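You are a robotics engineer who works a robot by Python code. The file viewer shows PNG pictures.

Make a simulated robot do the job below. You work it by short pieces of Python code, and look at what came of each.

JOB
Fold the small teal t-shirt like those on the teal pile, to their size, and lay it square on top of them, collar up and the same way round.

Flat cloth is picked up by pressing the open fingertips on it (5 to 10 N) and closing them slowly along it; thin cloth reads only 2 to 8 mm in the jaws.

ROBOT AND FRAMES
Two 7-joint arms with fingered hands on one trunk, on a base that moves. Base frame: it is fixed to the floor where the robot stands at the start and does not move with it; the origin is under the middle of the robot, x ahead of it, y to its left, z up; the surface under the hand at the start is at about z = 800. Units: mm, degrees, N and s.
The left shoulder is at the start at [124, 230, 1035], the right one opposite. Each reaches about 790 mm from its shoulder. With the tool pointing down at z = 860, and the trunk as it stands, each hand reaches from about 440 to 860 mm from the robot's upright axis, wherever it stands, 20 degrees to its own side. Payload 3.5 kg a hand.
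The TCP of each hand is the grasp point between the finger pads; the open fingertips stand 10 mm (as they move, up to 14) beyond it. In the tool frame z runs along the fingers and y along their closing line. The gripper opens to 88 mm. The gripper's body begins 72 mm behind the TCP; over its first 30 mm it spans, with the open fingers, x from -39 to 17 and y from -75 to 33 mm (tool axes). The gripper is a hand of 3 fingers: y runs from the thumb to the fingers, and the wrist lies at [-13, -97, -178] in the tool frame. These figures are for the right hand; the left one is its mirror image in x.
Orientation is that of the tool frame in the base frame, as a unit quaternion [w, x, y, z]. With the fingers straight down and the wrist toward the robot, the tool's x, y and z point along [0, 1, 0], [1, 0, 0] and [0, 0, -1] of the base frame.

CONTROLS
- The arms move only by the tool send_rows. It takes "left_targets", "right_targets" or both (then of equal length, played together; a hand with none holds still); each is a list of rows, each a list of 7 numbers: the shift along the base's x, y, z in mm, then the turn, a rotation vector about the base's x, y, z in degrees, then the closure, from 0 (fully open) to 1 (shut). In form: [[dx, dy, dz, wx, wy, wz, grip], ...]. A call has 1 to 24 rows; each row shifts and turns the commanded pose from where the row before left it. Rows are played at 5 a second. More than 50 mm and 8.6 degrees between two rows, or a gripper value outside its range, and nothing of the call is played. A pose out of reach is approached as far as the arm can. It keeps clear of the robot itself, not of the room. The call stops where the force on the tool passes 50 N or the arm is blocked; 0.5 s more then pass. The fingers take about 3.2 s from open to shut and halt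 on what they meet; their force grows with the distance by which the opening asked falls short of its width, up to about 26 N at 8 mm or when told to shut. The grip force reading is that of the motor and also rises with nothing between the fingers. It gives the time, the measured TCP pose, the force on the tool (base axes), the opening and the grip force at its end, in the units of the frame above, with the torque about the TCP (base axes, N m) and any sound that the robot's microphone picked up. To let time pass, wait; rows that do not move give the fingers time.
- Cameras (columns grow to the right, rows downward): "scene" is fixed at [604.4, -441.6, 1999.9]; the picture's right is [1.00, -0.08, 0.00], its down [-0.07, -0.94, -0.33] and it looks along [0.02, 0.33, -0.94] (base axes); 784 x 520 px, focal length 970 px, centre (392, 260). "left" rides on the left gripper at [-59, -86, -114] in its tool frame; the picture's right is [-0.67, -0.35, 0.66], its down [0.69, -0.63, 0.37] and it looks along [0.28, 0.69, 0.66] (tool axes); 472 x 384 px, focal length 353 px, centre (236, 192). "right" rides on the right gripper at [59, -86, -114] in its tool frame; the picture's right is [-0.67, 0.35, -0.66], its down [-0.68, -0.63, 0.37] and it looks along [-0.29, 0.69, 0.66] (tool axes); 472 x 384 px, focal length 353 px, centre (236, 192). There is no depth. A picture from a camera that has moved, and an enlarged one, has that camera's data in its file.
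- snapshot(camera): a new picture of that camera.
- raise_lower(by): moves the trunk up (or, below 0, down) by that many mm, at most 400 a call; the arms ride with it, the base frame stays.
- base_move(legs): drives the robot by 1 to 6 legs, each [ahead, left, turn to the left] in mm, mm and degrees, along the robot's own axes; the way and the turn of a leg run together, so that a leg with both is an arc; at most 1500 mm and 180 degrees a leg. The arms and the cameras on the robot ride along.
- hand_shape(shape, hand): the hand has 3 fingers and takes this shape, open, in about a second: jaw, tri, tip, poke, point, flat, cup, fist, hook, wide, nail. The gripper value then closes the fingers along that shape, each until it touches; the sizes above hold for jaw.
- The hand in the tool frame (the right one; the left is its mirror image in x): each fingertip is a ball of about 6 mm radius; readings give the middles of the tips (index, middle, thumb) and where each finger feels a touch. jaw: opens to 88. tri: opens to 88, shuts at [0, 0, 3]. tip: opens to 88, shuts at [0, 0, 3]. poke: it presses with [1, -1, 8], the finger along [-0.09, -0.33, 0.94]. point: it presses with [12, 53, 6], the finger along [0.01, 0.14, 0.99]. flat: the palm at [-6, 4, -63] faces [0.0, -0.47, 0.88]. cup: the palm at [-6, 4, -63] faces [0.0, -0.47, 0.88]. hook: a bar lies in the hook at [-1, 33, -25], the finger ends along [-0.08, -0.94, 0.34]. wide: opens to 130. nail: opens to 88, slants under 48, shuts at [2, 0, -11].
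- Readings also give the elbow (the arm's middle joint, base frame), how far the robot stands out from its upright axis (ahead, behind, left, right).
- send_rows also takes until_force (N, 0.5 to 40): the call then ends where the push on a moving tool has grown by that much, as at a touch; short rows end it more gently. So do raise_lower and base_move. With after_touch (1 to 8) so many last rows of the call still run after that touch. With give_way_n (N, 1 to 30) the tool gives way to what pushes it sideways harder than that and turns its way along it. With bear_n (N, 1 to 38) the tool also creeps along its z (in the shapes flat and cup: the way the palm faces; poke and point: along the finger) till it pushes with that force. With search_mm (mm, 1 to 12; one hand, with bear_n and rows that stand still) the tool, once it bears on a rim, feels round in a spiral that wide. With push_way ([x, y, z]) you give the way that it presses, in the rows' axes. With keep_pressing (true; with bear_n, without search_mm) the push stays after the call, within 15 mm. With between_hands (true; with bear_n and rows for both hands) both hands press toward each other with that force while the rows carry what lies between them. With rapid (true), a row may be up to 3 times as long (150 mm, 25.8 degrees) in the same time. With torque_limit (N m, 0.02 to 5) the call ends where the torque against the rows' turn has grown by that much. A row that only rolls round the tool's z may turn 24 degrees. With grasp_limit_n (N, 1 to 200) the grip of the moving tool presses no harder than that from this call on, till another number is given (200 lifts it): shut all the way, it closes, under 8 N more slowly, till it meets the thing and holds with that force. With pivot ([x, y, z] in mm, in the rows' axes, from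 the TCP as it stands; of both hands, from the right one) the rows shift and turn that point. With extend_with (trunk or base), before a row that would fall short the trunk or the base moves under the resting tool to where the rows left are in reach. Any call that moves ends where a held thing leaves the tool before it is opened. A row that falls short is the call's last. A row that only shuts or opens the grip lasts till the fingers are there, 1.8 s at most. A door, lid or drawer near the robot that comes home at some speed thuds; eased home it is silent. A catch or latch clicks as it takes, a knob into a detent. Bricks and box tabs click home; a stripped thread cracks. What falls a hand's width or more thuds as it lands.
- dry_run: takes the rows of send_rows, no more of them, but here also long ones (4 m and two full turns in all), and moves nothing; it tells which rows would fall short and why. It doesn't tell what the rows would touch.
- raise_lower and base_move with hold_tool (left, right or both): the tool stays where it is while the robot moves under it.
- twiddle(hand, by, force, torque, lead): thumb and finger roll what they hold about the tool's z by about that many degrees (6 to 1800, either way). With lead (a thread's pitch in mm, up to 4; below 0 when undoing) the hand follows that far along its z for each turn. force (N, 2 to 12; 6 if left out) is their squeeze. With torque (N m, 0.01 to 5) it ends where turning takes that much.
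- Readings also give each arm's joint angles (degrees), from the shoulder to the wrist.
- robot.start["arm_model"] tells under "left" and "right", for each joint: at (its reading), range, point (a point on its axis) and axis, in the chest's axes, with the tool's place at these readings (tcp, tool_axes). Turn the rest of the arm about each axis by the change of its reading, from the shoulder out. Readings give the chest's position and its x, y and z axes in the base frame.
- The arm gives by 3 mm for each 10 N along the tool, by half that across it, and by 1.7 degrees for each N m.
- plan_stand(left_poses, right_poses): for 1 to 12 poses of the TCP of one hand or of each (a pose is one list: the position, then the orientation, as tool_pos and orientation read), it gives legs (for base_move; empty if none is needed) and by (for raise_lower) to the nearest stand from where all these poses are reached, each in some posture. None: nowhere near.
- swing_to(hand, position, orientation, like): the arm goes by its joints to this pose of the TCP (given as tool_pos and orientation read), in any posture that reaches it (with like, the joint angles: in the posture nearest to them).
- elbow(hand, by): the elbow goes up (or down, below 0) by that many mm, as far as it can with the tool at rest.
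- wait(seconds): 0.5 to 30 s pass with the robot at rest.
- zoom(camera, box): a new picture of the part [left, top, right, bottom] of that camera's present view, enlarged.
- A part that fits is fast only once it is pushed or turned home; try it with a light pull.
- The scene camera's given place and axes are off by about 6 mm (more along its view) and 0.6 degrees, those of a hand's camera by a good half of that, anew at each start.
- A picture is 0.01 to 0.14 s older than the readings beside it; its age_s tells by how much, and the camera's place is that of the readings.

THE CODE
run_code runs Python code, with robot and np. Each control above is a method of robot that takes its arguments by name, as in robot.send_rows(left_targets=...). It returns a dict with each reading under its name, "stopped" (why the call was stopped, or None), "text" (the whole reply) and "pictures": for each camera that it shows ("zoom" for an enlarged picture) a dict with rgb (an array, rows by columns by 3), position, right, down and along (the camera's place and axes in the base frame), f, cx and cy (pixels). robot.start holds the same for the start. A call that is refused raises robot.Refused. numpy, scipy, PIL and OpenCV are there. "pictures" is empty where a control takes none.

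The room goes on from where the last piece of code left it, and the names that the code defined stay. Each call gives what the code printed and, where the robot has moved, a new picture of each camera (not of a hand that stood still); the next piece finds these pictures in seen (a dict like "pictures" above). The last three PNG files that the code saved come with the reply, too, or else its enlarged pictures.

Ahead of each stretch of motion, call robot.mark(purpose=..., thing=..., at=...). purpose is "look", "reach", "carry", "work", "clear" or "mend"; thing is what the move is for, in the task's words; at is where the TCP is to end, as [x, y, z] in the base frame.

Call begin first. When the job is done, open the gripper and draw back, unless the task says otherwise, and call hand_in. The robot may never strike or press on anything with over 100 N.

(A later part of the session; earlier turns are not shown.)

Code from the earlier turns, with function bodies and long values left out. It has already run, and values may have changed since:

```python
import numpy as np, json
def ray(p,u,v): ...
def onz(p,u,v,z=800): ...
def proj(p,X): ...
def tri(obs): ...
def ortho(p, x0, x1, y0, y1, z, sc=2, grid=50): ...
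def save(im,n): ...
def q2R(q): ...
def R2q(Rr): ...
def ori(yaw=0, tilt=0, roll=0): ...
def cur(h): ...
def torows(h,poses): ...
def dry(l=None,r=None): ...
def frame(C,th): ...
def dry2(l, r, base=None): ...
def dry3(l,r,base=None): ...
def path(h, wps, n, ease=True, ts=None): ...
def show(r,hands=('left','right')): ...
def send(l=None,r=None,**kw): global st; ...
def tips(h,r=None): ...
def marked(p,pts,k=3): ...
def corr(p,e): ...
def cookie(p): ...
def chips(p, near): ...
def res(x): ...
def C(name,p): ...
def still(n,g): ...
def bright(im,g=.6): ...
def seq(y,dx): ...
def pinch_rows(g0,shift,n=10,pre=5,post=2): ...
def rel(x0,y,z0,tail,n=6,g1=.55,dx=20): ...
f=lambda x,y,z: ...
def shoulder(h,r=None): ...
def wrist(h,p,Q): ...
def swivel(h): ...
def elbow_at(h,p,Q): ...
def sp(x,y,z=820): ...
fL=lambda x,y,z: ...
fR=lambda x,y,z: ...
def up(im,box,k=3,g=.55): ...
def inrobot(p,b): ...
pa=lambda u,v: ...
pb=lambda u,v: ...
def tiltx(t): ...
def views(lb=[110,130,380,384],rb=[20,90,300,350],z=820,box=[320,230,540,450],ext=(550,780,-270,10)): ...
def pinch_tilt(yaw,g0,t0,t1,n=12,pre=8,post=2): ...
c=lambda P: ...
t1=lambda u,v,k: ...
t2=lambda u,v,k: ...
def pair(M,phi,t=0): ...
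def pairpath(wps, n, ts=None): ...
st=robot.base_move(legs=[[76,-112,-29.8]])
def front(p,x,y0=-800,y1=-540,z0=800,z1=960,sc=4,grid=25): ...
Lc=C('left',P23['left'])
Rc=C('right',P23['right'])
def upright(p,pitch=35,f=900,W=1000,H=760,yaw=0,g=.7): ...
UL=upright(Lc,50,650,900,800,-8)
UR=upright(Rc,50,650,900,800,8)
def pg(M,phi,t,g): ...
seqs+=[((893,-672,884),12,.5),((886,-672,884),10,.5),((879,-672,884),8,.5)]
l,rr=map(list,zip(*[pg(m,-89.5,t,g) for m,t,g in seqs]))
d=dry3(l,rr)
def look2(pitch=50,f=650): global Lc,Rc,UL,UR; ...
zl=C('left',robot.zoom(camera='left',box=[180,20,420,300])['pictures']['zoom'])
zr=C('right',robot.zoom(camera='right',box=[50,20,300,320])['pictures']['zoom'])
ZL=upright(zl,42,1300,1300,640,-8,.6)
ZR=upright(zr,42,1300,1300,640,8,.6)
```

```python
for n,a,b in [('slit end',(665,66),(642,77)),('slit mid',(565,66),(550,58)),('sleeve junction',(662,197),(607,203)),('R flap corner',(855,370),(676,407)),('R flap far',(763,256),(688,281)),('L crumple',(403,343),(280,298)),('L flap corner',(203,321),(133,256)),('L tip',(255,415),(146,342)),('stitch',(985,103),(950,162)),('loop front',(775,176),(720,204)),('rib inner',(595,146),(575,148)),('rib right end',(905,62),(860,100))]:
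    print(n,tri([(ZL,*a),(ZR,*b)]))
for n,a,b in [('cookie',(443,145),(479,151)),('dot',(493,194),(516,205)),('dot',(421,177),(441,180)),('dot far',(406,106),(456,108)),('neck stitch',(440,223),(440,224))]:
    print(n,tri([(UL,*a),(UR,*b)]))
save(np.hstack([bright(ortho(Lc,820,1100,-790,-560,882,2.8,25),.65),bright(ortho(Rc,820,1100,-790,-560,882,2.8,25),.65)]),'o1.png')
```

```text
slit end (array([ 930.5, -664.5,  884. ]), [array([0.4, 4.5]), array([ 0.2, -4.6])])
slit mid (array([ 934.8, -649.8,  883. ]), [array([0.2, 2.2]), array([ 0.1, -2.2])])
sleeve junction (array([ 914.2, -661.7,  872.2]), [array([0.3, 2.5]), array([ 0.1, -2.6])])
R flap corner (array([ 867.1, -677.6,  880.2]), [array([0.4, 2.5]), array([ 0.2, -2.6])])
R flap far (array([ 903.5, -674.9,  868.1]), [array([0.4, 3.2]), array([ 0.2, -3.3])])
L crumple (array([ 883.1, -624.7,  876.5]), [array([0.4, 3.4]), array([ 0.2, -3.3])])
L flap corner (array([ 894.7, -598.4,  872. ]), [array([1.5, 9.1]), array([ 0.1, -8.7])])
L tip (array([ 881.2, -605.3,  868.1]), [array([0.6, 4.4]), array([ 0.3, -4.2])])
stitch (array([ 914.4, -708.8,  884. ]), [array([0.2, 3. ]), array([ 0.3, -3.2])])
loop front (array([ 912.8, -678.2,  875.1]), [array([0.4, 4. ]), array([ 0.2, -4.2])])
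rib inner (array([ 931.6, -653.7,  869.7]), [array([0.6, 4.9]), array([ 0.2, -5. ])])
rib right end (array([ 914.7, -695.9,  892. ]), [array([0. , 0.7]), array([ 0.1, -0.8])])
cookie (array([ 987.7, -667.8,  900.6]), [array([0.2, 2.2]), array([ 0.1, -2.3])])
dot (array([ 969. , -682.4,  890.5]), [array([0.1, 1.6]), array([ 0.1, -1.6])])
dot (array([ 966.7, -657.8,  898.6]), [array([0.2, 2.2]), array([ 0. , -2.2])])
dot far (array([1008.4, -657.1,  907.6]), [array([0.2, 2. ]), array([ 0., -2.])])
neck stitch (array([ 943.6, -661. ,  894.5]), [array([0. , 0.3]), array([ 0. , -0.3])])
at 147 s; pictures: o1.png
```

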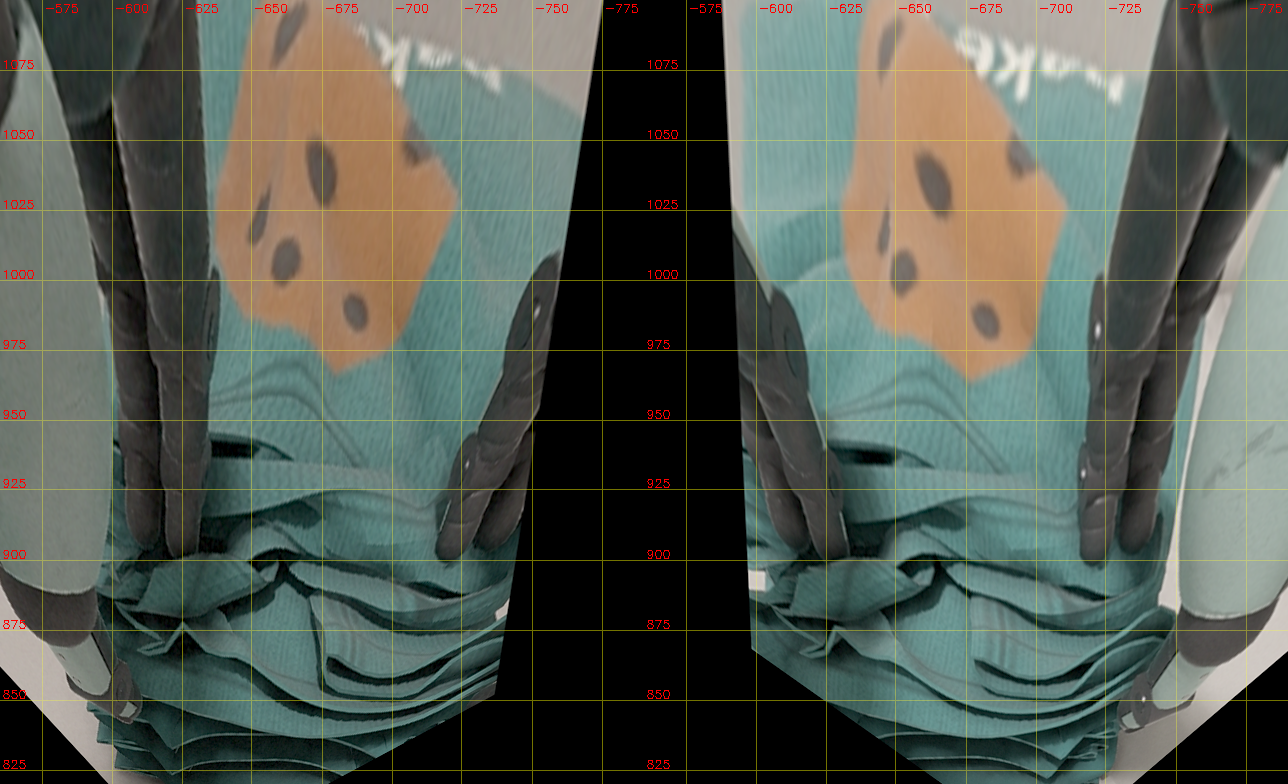

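```python
robot.mark(purpose='reach',thing='collar of the folded teal t-shirt',at=[925,-672,940])
l=path('left',[((880,-612,912),ori(-19,4),.5),((915,-608,945),ori(-22,-2),.5)],8)
rr=path('right',[((877,-731,912),ori(12,4),.5),((915,-735,945),ori(10,-2),.5)],8)
d=dry3(l,rr); print(d)
if d.startswith('every'): send(l,rr)
look2(55,750)
save(np.hstack([bright(ortho(Lc,820,1100,-790,-560,885,2.8,25),.65),bright(ortho(Rc,820,1100,-790,-560,885,2.8,25),.65)]),'o1.png')
```

```text
every row is in reach
stopped None clock 149.6
left tool_pos=[914.9, -608.2, 944.5] wrist_force=[-0.7, 1.1, 0.1] opening=43.5 grip_force=0.1 elbow=[693.0, -311.0, 1091.0] joint angles=[118.1, 31.0, -75.0, 60.6, 99.3, -85.9, 72.8]
right tool_pos=[914.7, -734.4, 944.5] wrist_force=[-1.1, 0.2, 0.8] opening=43.9 grip_force=0.0 elbow=[548.0, -844.0, 1154.0] joint angles=[130.2, 51.0, -110.5, 65.7, 129.6, -55.8, 30.2]
  > left joints allow a turn about the tool's z of: [60.0, -50.0]
  > right joints allow a turn about the tool's z of: [80.0, -40.0]
at 150 s; pictures: scene, right, left, a.png, b.png, o1.png
```

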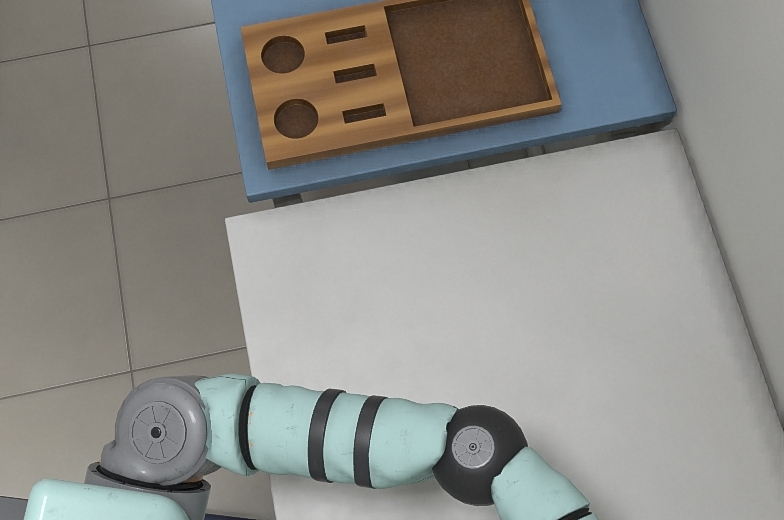

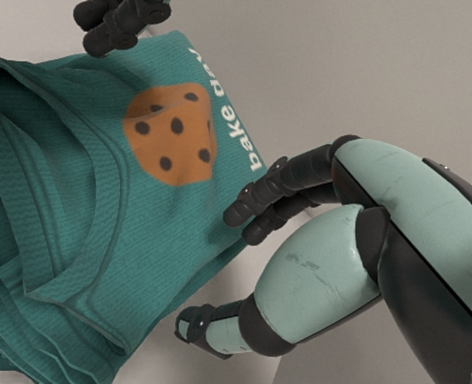

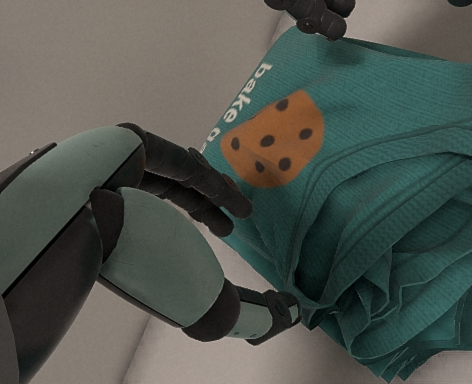

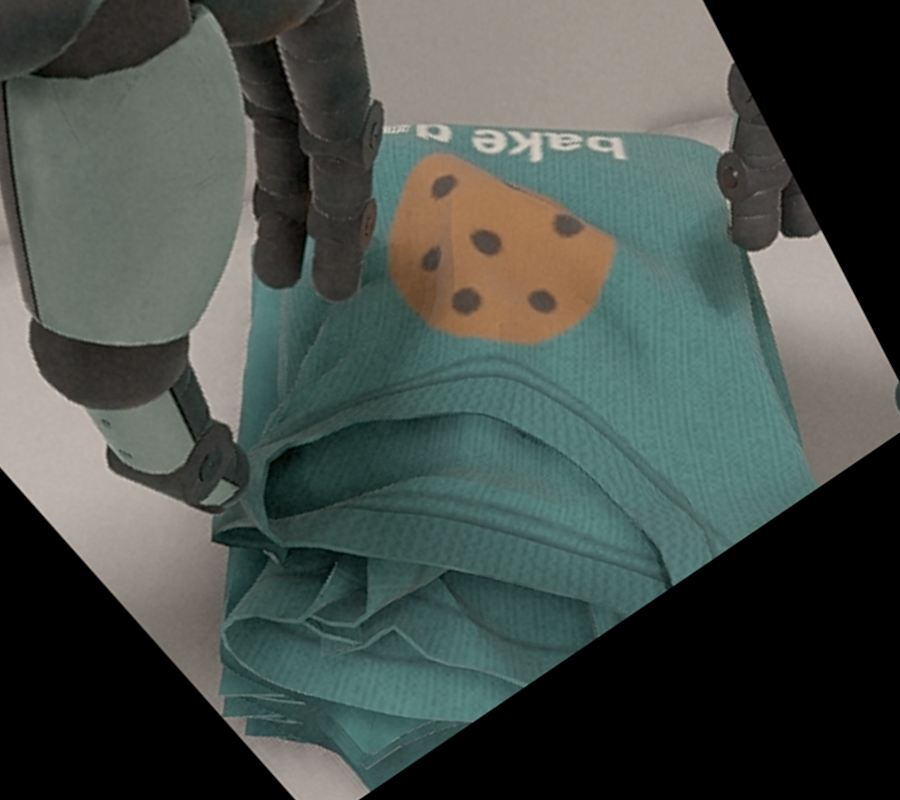

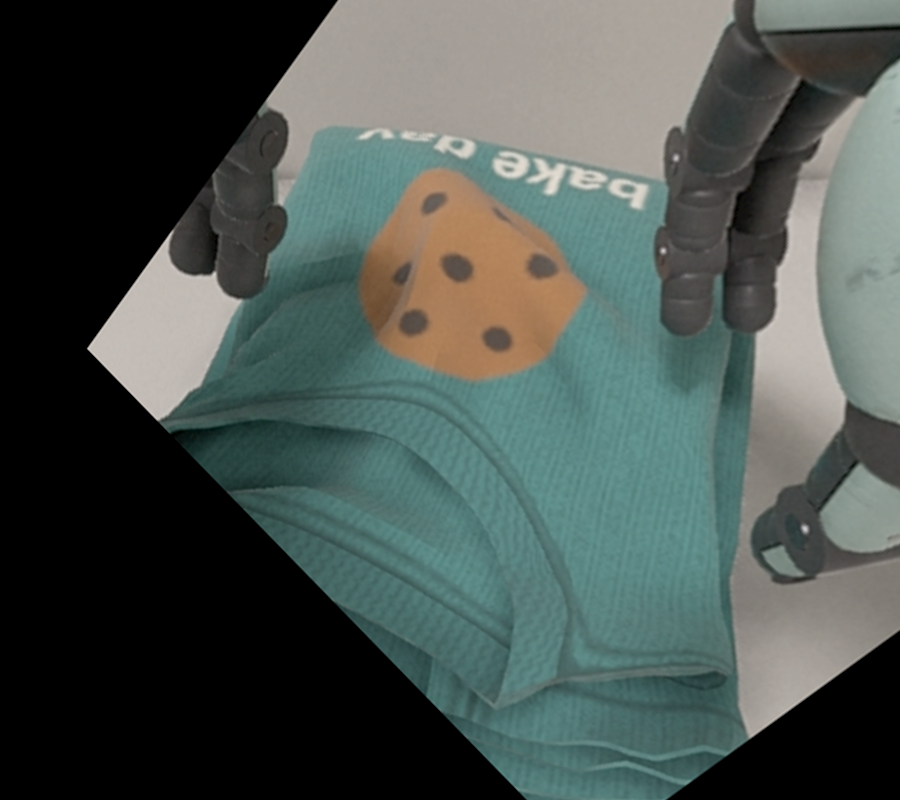

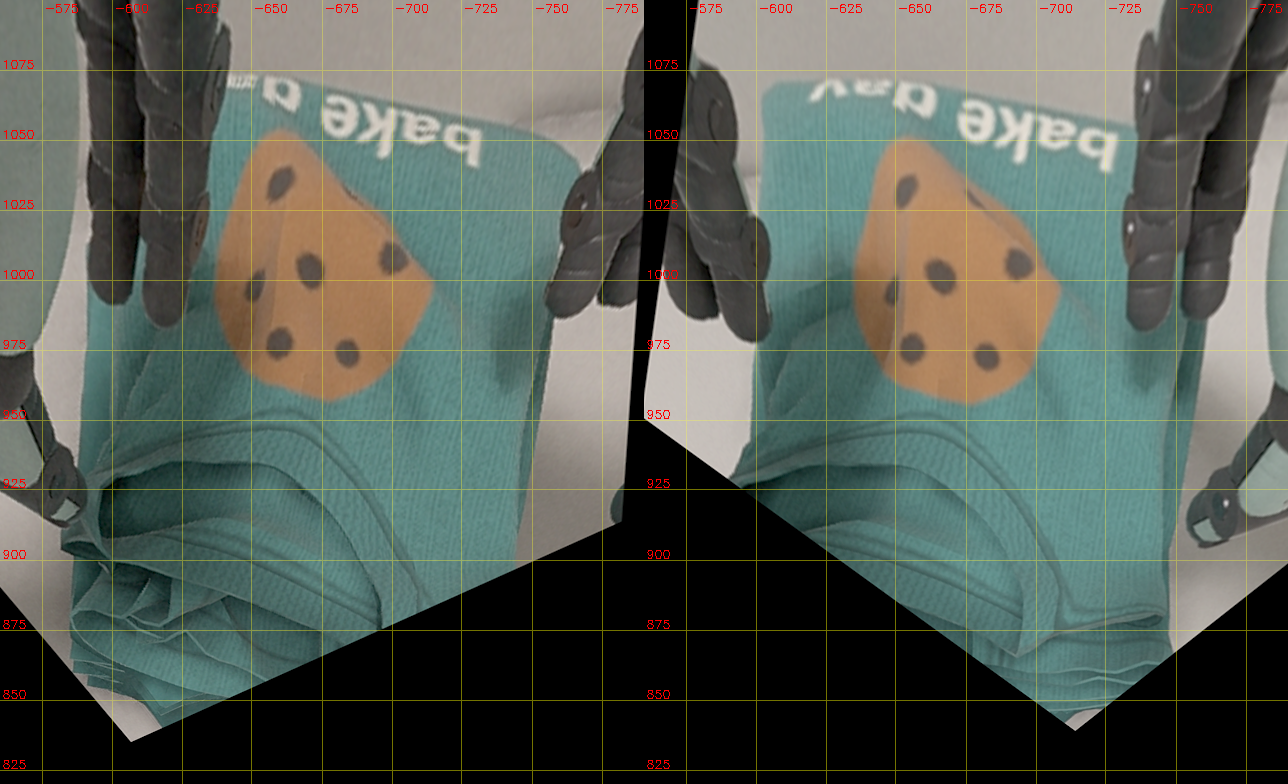

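```python
P24=dict(seen); UL24,UR24,Lc24,Rc24=UL,UR,Lc,Rc
zl=C('left',robot.zoom(camera='left',box=[250,200,430,384])['pictures']['zoom'])
ZL=upright(zl,66,1900,1000,900,24,.55); save(ZL['rgb'],'a.png')
for n,a,b in [('cookie',(486,241),(457,267)),('dotR',(541,301),(497,338)),('dotL',(467,300),(413,321)),('dot far',(444,185),(434,202)),('dot midR',(567,224),(542,265)),('b',(622,158),(645,207)),('k',(538,160),(548,196)),('d',(440,141),(462,157)),('rib cross',(668,583),(510,648)),('neck apex',(490,413),(378,435)),('stitch apex',(500,356),(410,382))]:
    print(n,tri([(UL,*a),(UR,*b)]))
for z in (870,880,890): print(z,'Rtip',onz(UR,497,707,z),'Rsh',onz(UR,730,675,z),'farL',onz(UR,318,130,z),'farR',onz(UL,720,146,z),'Lsh',onz(UL,213,543,z))
```

```text
cookie (array([ 988.3, -667.5,  899.2]), [array([0.4, 1.9]), array([-0., -2.])])
dotR (array([ 969.6, -682.2,  889.7]), [array([0.2, 1. ]), array([-0. , -1.1])])
dotL (array([ 965.1, -657.8,  898.7]), [array([0.2, 1.1]), array([-0. , -1.2])])
dot far (array([1010.4, -657.1,  904.6]), [array([0.3, 1.8]), array([-0. , -1.9])])
dot midR (array([ 988. , -693.1,  903.6]), [array([0.2, 1.3]), array([ 0. , -1.3])])
b (array([1035.8, -726.9,  889.1]), [array([0.1, 0.9]), array([ 0.1, -1. ])])
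k (array([1028.4, -693. ,  896.7]), [array([0.4, 2.5]), array([ 0. , -2.7])])
d (array([1050.6, -661. ,  892.1]), [array([0.3, 1.8]), array([-0. , -1.8])])
rib cross (array([ 877.7, -695. ,  885.8]), [array([-1.8, -5.5]), array([-0. ,  6.2])])
neck apex (array([ 920.8, -656.7,  904.8]), [array([-0.3, -1.4]), array([-0. ,  1.5])])
stitch apex (array([ 936.8, -662.2,  907.1]), [array([-0.1, -0.3]), array([0. , 0.3])])
870 Rtip [ 869.3 -693.7  870. ] Rsh [ 885.  -750.6  870. ] farL [1087.9 -595.3  870. ] farR [1062.3 -779.9  870. ] Lsh [ 910.8 -577.8  870. ]
880 Rtip [ 867.  -693.4  880. ] Rsh [ 881.8 -747.4  880. ] farL [1074.3 -600.1  880. ] farR [1049.6 -772.3  880. ] Lsh [ 905.8 -580.6  880. ]
890 Rtip [ 864.7 -693.1  890. ] Rsh [ 878.7 -744.2  890. ] farL [1060.7 -604.9  890. ] farR [1036.9 -764.7  890. ] Lsh [ 900.9 -583.3  890. ]
at 150 s; pictures: a.png
```

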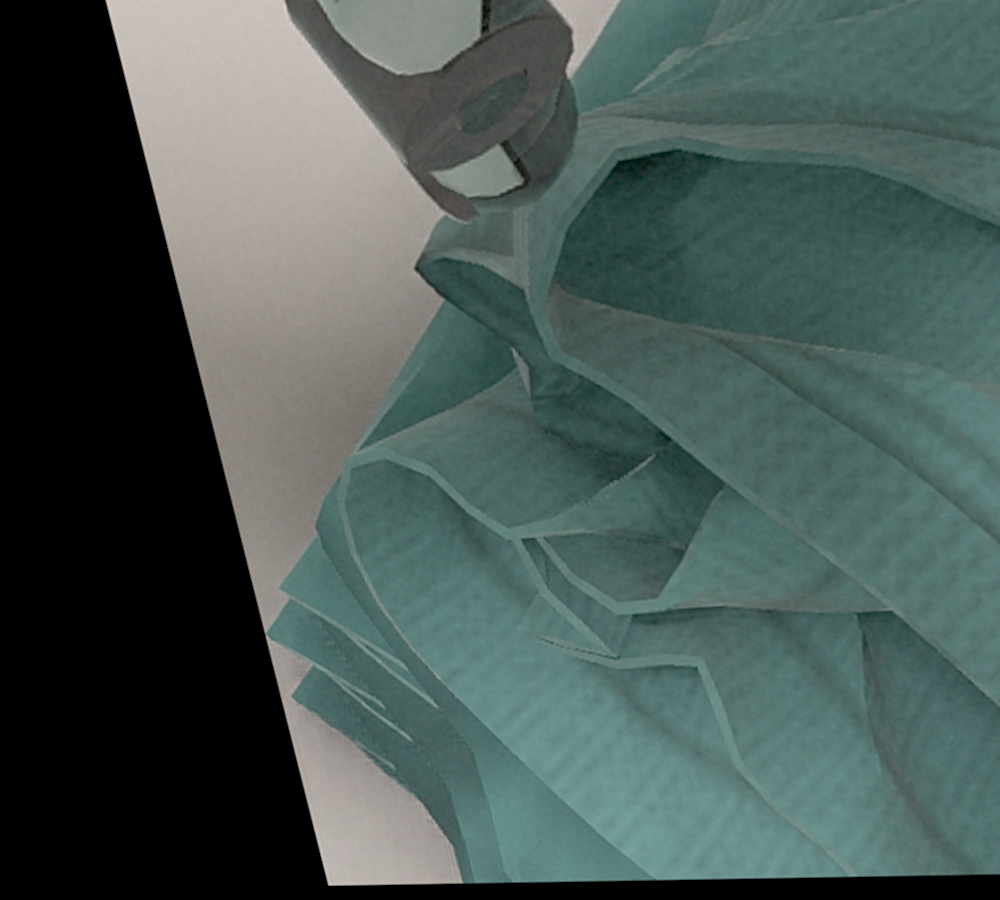

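```python
robot.mark(purpose='work',thing='shoulders of the folded teal t-shirt',at=[845,-611,882])
QL=ori(-18,-4); QR=ori(8,-4); oL=QL.apply([2,36.5,3.5]); oR=QR.apply([-2,36.5,3.5])
fL=lambda x,y,z: np.array([x,y,z])-oL; fR=lambda x,y,z: np.array([x,y,z])-oR
ts=[0,3,6,9,11]
l=path('left',[(fL(922,-607,905),QL,.3),(fL(916,-609,877),QL,.3),(fL(896,-617,874),QL,.3),(fL(880,-623,873),QL,.3)],20,ts=ts)
rr=path('right',[(fR(902,-722,905),QR,.3),(fR(900,-722,878),QR,.3),(fR(892,-730,876),QR,.3),(fR(886,-737,875),QR,.3)],20,ts=ts)
d=dry3(l,rr); print(d)
if d.startswith('every'): send(l,rr)
look2(42,750)
```

```text
every row is in reach
stopped None clock 154.0
left tool_pos=[846.1, -612.4, 882.4] wrist_force=[2.6, 1.0, 5.4] opening=59.5 grip_force=0.0 elbow=[698.0, -293.0, 1082.0] joint angles=[115.8, 33.8, -81.8, 80.6, 95.6, -86.7, 95.5]
right tool_pos=[849.7, -738.5, 882.7] wrist_force=[3.8, 0.1, 5.8] opening=64.3 grip_force=0.1 elbow=[517.0, -874.0, 1171.0] joint angles=[134.6, 58.6, -122.5, 89.5, 113.6, -41.8, 45.8]
  > left joints allow a turn about the tool's z of: [100.0, -60.0]
  > right joints allow a turn about the tool's z of: [70.0, -90.0]
at 154 s; pictures: scene, right, left, a.png, b.png
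```

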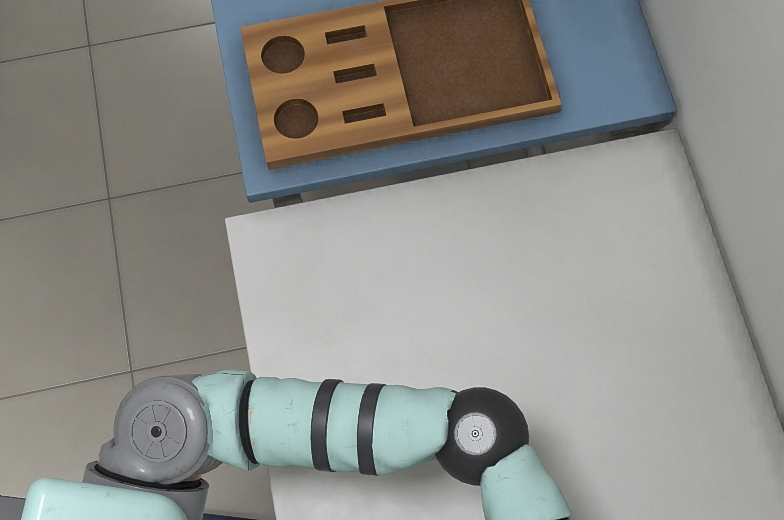

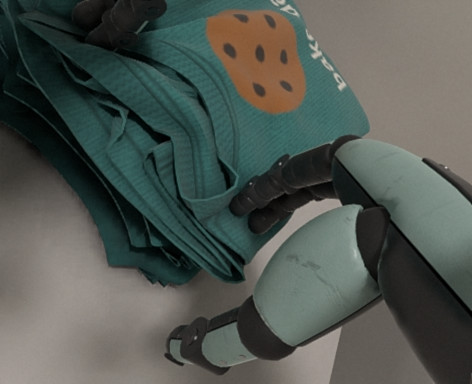

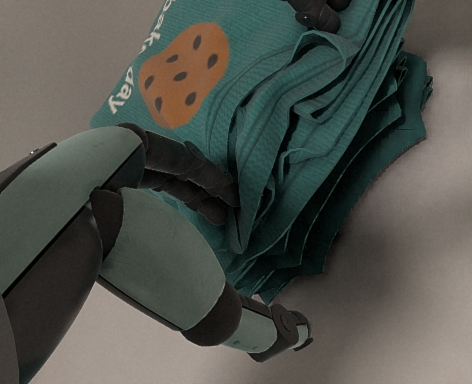

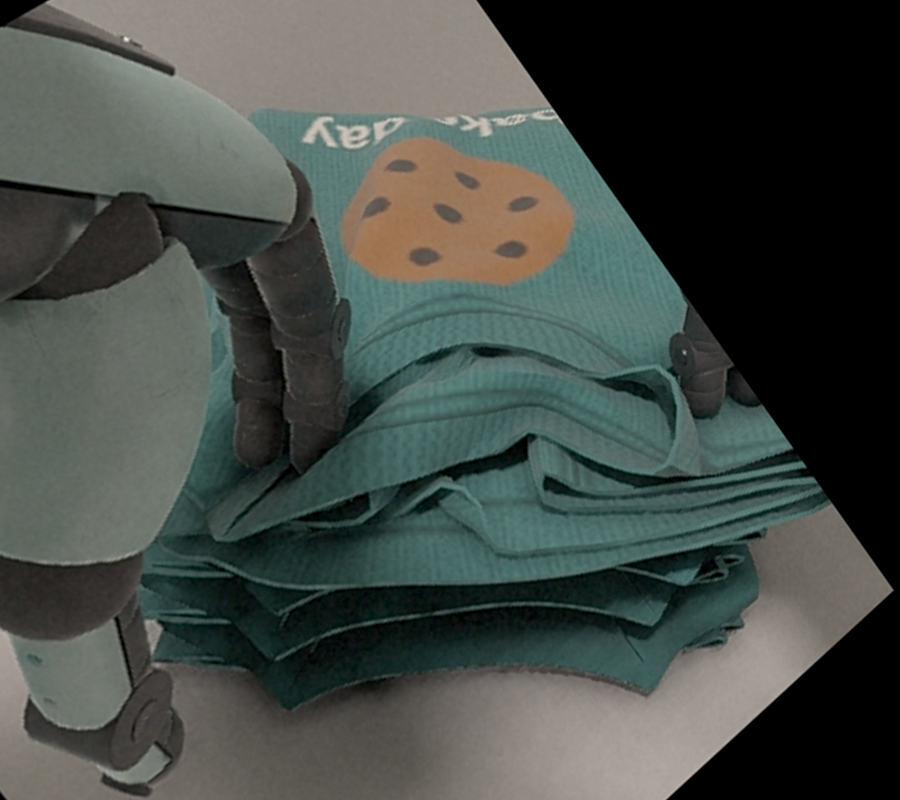

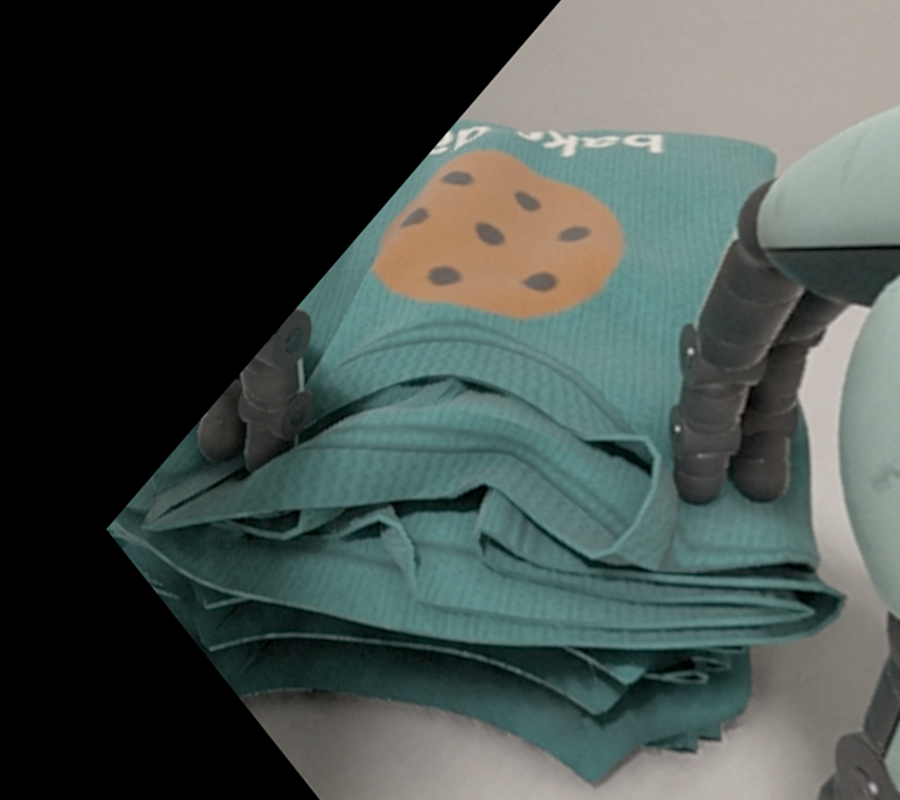

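```python
UL25,UR25=UL,UR
for n,a,b in [('cookie',(448,213),(489,234)),('b',(553,117),(658,152)),('d',(398,138),(481,146)),('Ltip',(218,541),(145,529)),('Rtip',(655,473),(597,558)),('hem mid',(497,553),(418,603)),('pile top Ltip',(279,617),(208,608)),('pile top Rtip',(685,585),(625,682)),('pile bot Rtip',(648,693),(594,783))]:
    print(n,tri([(UL,*a),(UR,*b)]))
for z in (865,875): print(z,'hemR',onz(UR,843,597,z),'Rsh',onz(UR,817,566,z),'hemL',onz(UL,163,540,z))
robot.mark(purpose='clear',thing='folded teal t-shirt',at=[850,-600,960])
l=path('left',[((846,-612,905),ori(-18,-4),.3),((860,-598,965),ori(-18,-2),.3)],8)
rr=path('right',[((850,-738.5,905),ori(8,-4),.3),((862,-750,965),ori(10,-2),.3)],8)
d=dry3(l,rr); print(d)
if d.startswith('every'): send(l,rr)
look2(45,950)
save(np.hstack([bright(ortho(Lc,820,1100,-790,-560,878,2.8,25),.65),bright(ortho(Rc,820,1100,-790,-560,878,2.8,25),.65)]),'o1.png')
```

```text
cookie (array([ 962.6, -672.2,  891.5]), [array([0.5, 2.8]), array([-0.1, -3. ])])
b (array([1050.3, -728.5,  883.4]), [array([0.8, 5.4]), array([-0.1, -5.8])])
d (array([1032. , -662.4,  887.8]), [array([0.2, 1.2]), array([-0. , -1.2])])
Ltip (array([ 858.9, -606.8,  871.3]), [array([1.4, 4.8]), array([-0.3, -4.9])])
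Rtip (array([ 857.7, -704.8,  880.3]), [array([1.2, 3. ]), array([-0.5, -3.7])])
hem mid (array([ 854.1, -668.7,  862.2]), [array([1.1, 3.1]), array([-0.3, -3.6])])
pile top Ltip (array([ 857.4, -615.5,  842.5]), [array([0.3, 1.1]), array([-0. , -1.1])])
pile top Rtip (array([ 848.5, -714.9,  849.1]), [array([0.2, 0.4]), array([-0.1, -0.5])])
pile bot Rtip (array([ 848.1, -715.1,  795.3]), [array([-0.1, -0.3]), array([0.1, 0.3])])
865 hemR [ 865.5 -758.7  865. ] Rsh [ 873. -755.  865.] hemL [ 867.4 -591.9  865. ]
875 hemR [ 858.2 -753.7  875. ] Rsh [ 865.1 -750.2  875. ] hemL [ 859.2 -595.6  875. ]
every row is in reach
stopped None clock 156.4
left tool_pos=[858.7, -599.1, 962.4] wrist_force=[-0.9, 0.7, -0.8] opening=60.5 grip_force=0.1 elbow=[691.0, -284.0, 1118.0] joint angles=[122.1, 37.2, -77.8, 77.2, 104.3, -92.7, 90.5]
right tool_pos=[862.0, -751.6, 964.0] wrist_force=[1.6, -0.4, 1.8] opening=61.9 grip_force=0.1 elbow=[503.0, -876.0, 1187.0] joint angles=[138.8, 60.8, -117.0, 81.7, 127.6, -53.8, 35.0]
  > left joints allow a turn about the tool's z of: [90.0, -60.0]
  > right joints allow a turn about the tool's z of: [110.0, -70.0]
at 156 s; pictures: scene, right, left, a.png, b.png, o1.png
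```

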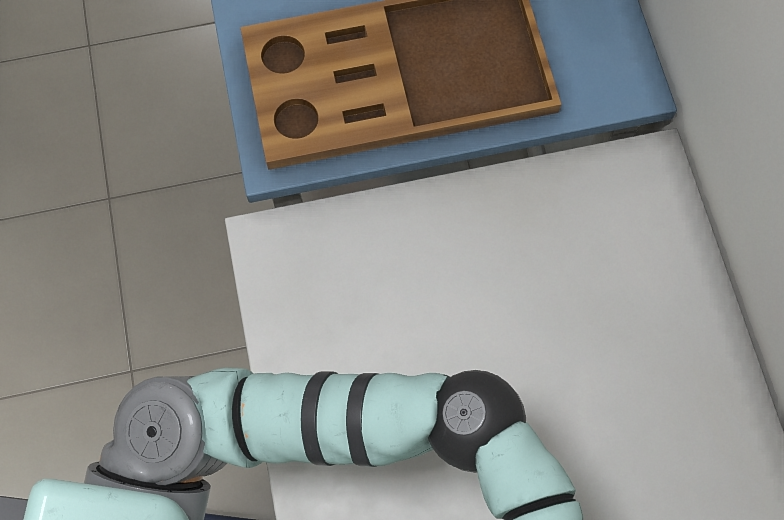

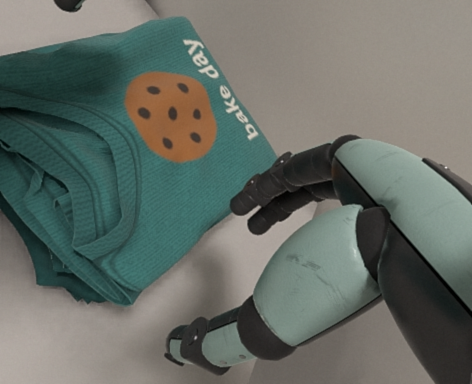

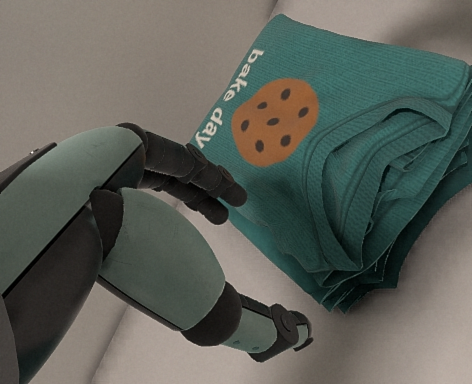

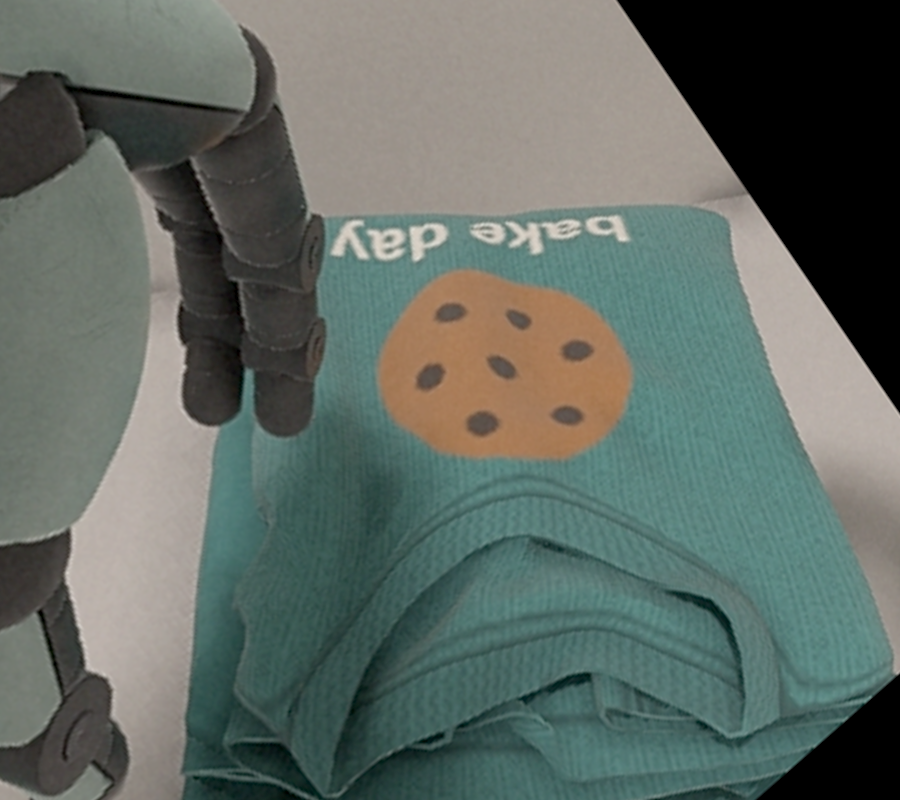

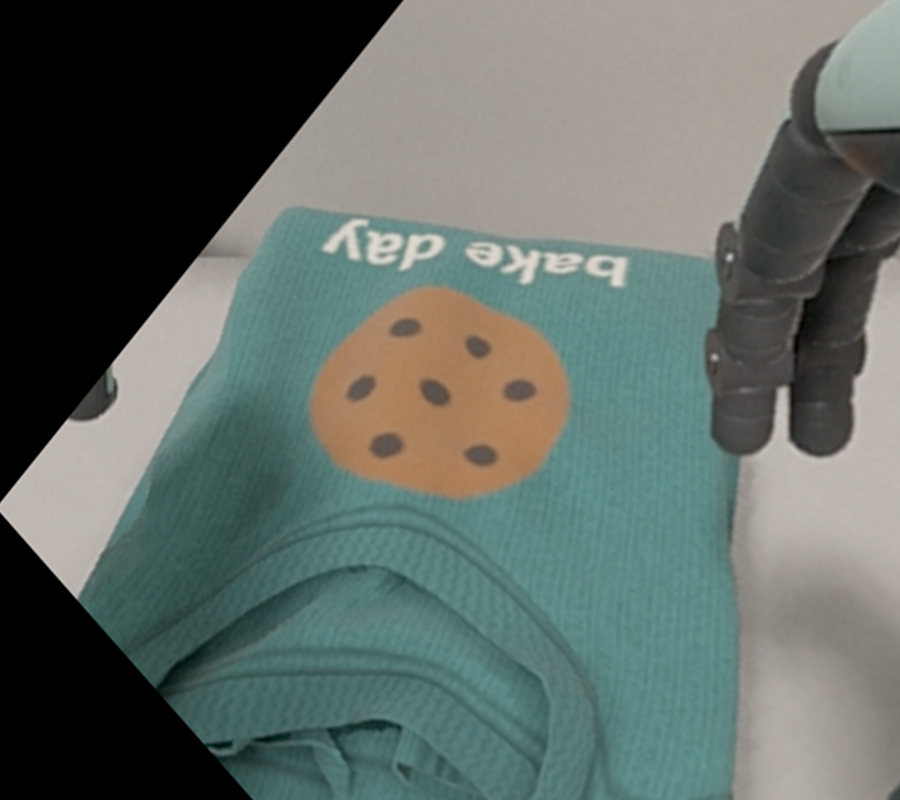

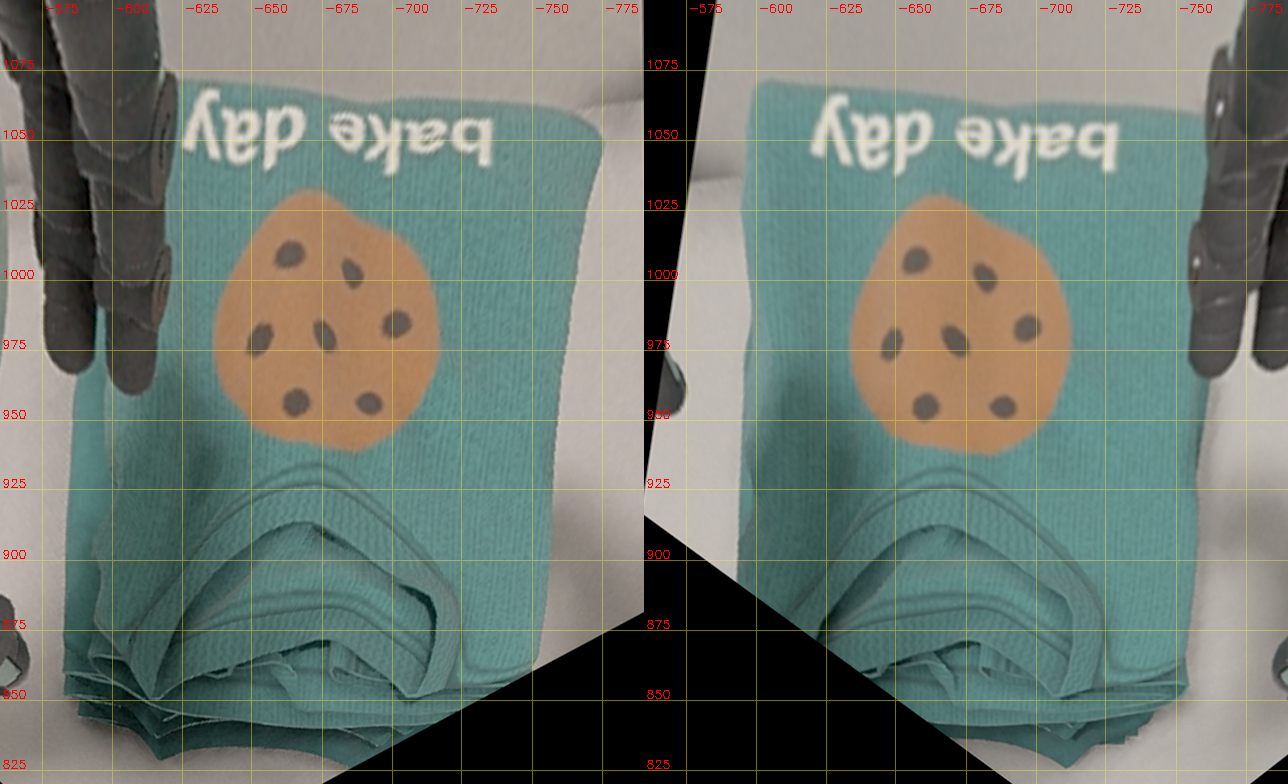

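```python
P26=dict(seen); UL26,UR26,Lc26,Rc26=UL,UR,Lc,Rc
print(Lc['position'],Rc['position'])
for n,a,b in [('cookie',(502,367),(435,392)),('dot',(451,312),(405,327)),('dot',(576,350),(519,391)),('dot',(567,415),(481,455)),('dot',(483,423),(386,445)),('b',(630,240),(624,286)),('y',(333,255),(324,250)),('k',(528,252),(519,284)),('neck',(530,538),(378,568))]:
    print(n,tri([(UL,*a),(UR,*b)]))
print('Rtip',tri([(Lc,438,137),(Rc,77,246)]),'Rsh',tri([(Lc,470,70),(Rc,141,290)]))
for z in (872,880,888): print(z,'farL',onz(UR,287,208,z)[:2],'farR',onz(UL,727,215,z)[:2],'midL',onz(UR,190,400,z)[:2],'midR',onz(UL,790,420,z)[:2],onz(UR,735,480,z)[:2],'Lsh',onz(UL,237,690,z)[:2],'Ltip',onz(UL,330,795,z)[:2],'midL from L',onz(UL,252,430,z)[:2])
zl=C('left',robot.zoom(camera='left',box=[220,20,472,330])['pictures']['zoom']); zr=C('right',robot.zoom(camera='right',box=[0,10,290,320])['pictures']['zoom'])
save(upright(zl,52,1150,1000,900,-14,.65)['rgb'],'a.png'); save(upright(zr,52,1150,1000,900,14,.65)['rgb'],'b.png')
```

```text
[ 762.5 -628.6 1085.1] [ 772.8 -704.7 1083. ]
cookie (array([ 966.6, -673.1,  890.4]), [array([0.2, 1.1]), array([ 0. , -1.1])])
dot (array([ 988.1, -660.6,  895.4]), [array([0.2, 1.2]), array([ 0. , -1.2])])
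dot (array([ 971.4, -697. ,  889.6]), [array([0.3, 1.7]), array([ 0. , -1.8])])
dot (array([ 947.1, -688.8,  887.3]), [array([0.3, 1.4]), array([ 0. , -1.4])])
dot (array([ 942.6, -663.3,  892.3]), [array([0.3, 1.4]), array([ 0. , -1.4])])
b (array([1017.5, -726.1,  895.3]), [array([0.1, 1. ]), array([ 0. , -1.1])])
y (array([1027.5, -625.8,  892. ]), [array([0.2, 1.1]), array([-0. , -1.1])])
k (array([1023.1, -692.5,  888.9]), [array([0.4, 2.8]), array([ 0., -3.])])
neck (array([ 903.2, -668.7,  891.1]), [array([-0.1, -0.2]), array([-0. ,  0.3])])
Rtip (array([ 858.9, -707.8,  866.1]), [array([1.2, 0.3]), array([ 0.9, -0.9])]) Rsh (array([ 868.7, -755.1,  864.6]), [array([-3.7, -1.2]), array([-2.6,  2.5])])
872 farL [1078.6 -596.9] farR [1060.5 -780.7] midL [ 970.3 -594.4] midR [ 950.2 -761.6] [ 960.7 -761.6] Lsh [ 882.1 -593.1] Ltip [ 853.3 -614.2] midL from L [ 969.1 -596.1]
880 farL [1067. -601.] farR [1049.3 -774.9] midL [ 962.9 -598.6] midR [ 943.1 -756.6] [ 953.6 -759.5] Lsh [ 877.6 -594.4] Ltip [ 849.9 -614.7] midL from L [ 961.4 -597.3]
888 farL [1055.4 -605.1] farR [1038.1 -769.2] midL [ 955.4 -602.8] midR [ 936.1 -751.6] [ 946.5 -757.3] Lsh [ 873.1 -595.7] Ltip [ 846.5 -615.3] midL from L [ 953.6 -598.5]
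at 156 s; pictures: a.png, b.png
```

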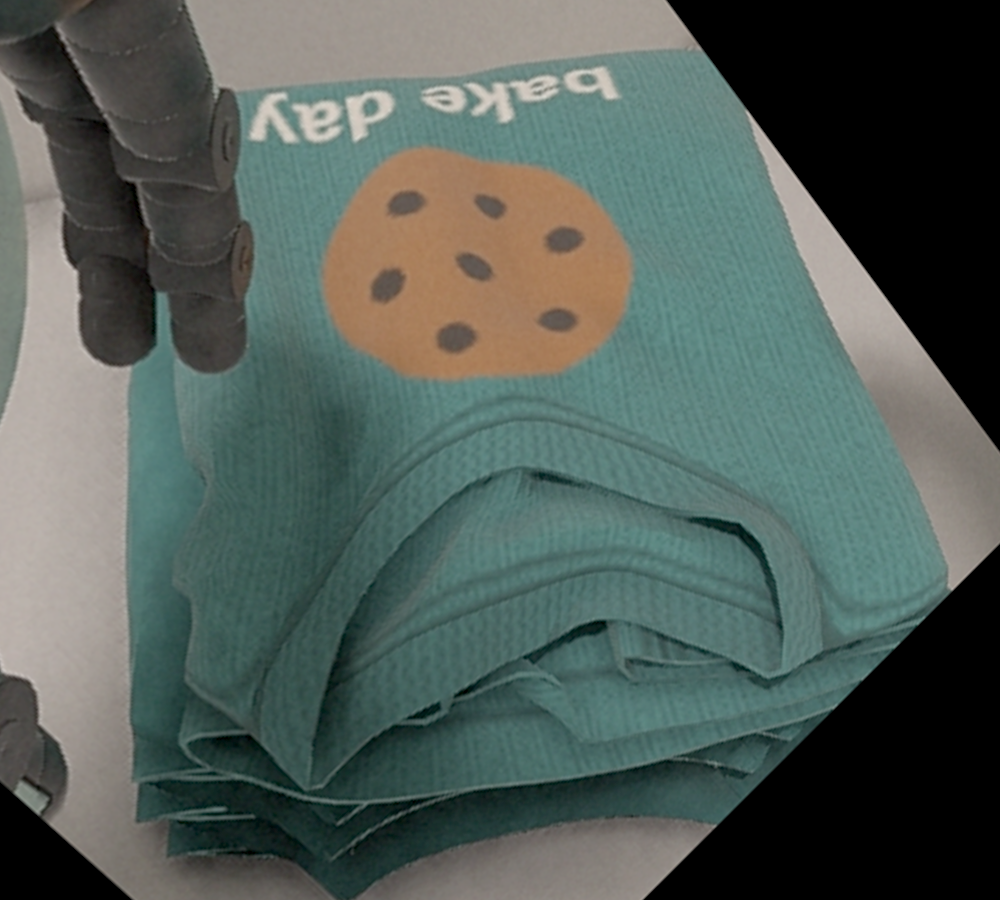

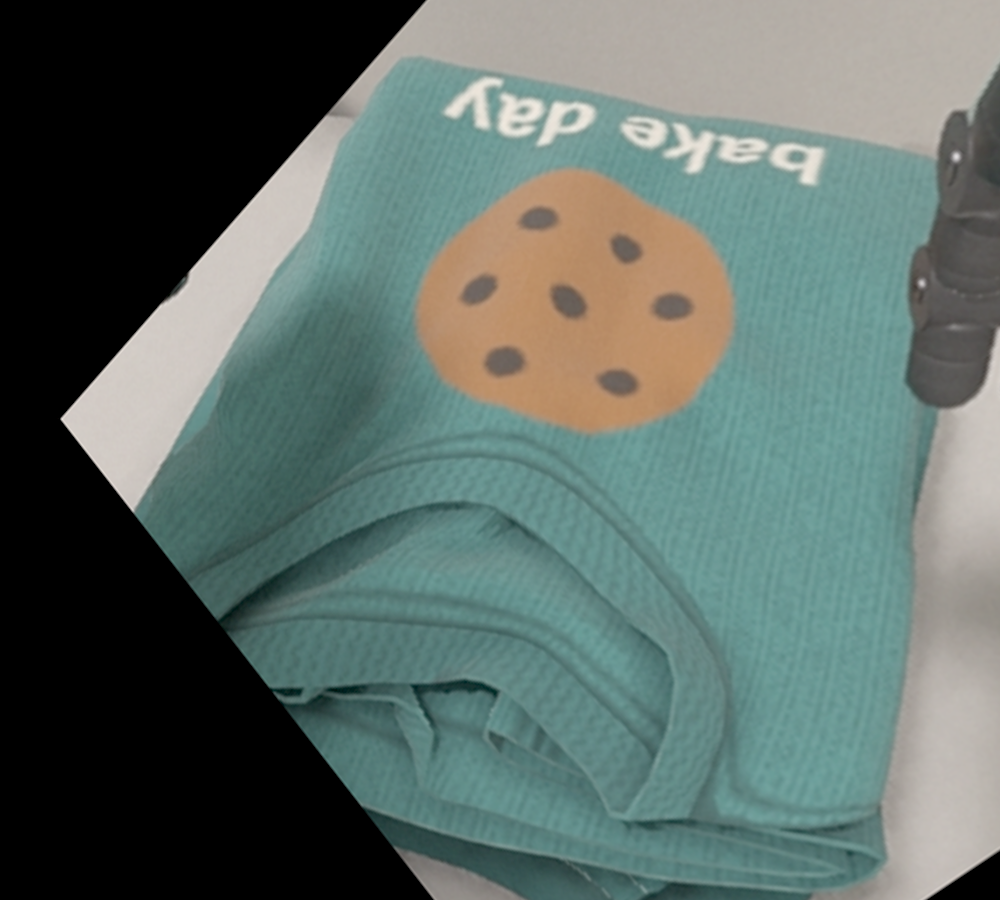

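```python
robot.mark(purpose='clear',thing='folded teal t-shirt',at=[885,-475,965])
l=path('left',[((885,-475,965),ori(-62,8),.15)],10)
d=dry3(l,None); print(d)
if d.startswith('every'): send(l,None)
Lc=C('left',robot.snapshot(camera='left')['pictures']['left']); print(Lc['position'],[proj(Lc,p) for p in ([1070,-590,870],[855,-590,870],[1070,-770,880],[855,-760,880])])
```

```text
every row is in reach
stopped None clock 158.9
left tool_pos=[885.2, -474.9, 964.7] wrist_force=[-3.4, 3.7, 0.2] opening=72.8 grip_force=0.1 elbow=[681.0, -130.0, 1049.0] joint angles=[98.3, 62.0, -54.9, 89.9, 113.3, -70.8, 20.2]
right tool_pos=[861.8, -751.1, 963.8] wrist_force=[1.1, -0.4, 1.8] opening=61.9 grip_force=0.1 elbow=[503.0, -876.0, 1187.0] joint angles=[138.7, 60.9, -117.1, 81.8, 127.5, -53.7, 35.1]
  > left joints allow a turn about the tool's z of: [80.0, -140.0]
[ 784.2 -409.3 1068.7] [array([193.7, 226. ]), array([382.8, 143.4]), array([209.4, 107.4]), array([354.1,   7.4])]
at 159 s; pictures: scene, left
```

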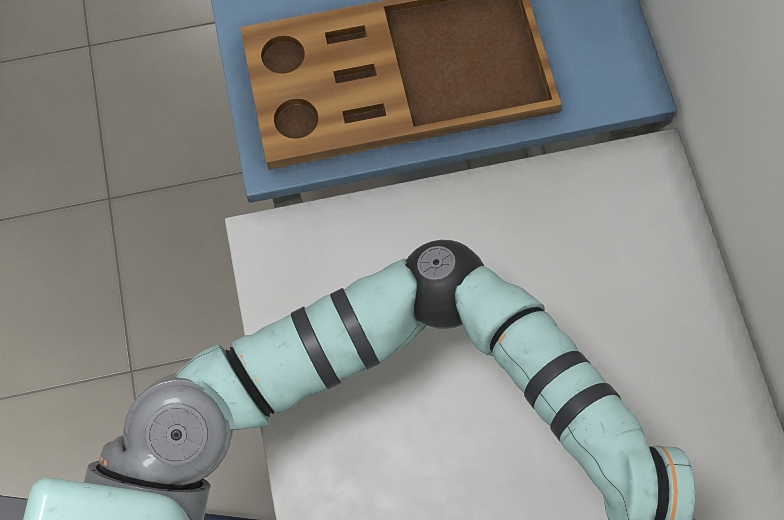

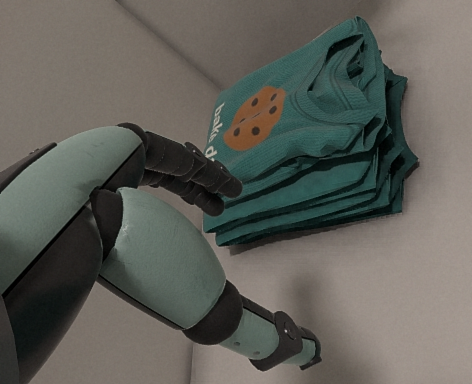

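```python
P27=dict(seen)
zl=C('left',robot.zoom(camera='left',box=[180,0,440,270])['pictures']['zoom'])
ZS=upright(zl,33,1500,1200,760,-55,.6); save(ZS['rgb'],'a.png')
im=bright(ortho(zl,820,1110,-800,-550,885,3,25),.65); save(im,'o1.png')
```

```text
at 159 s; pictures: a.png, o1.png
```

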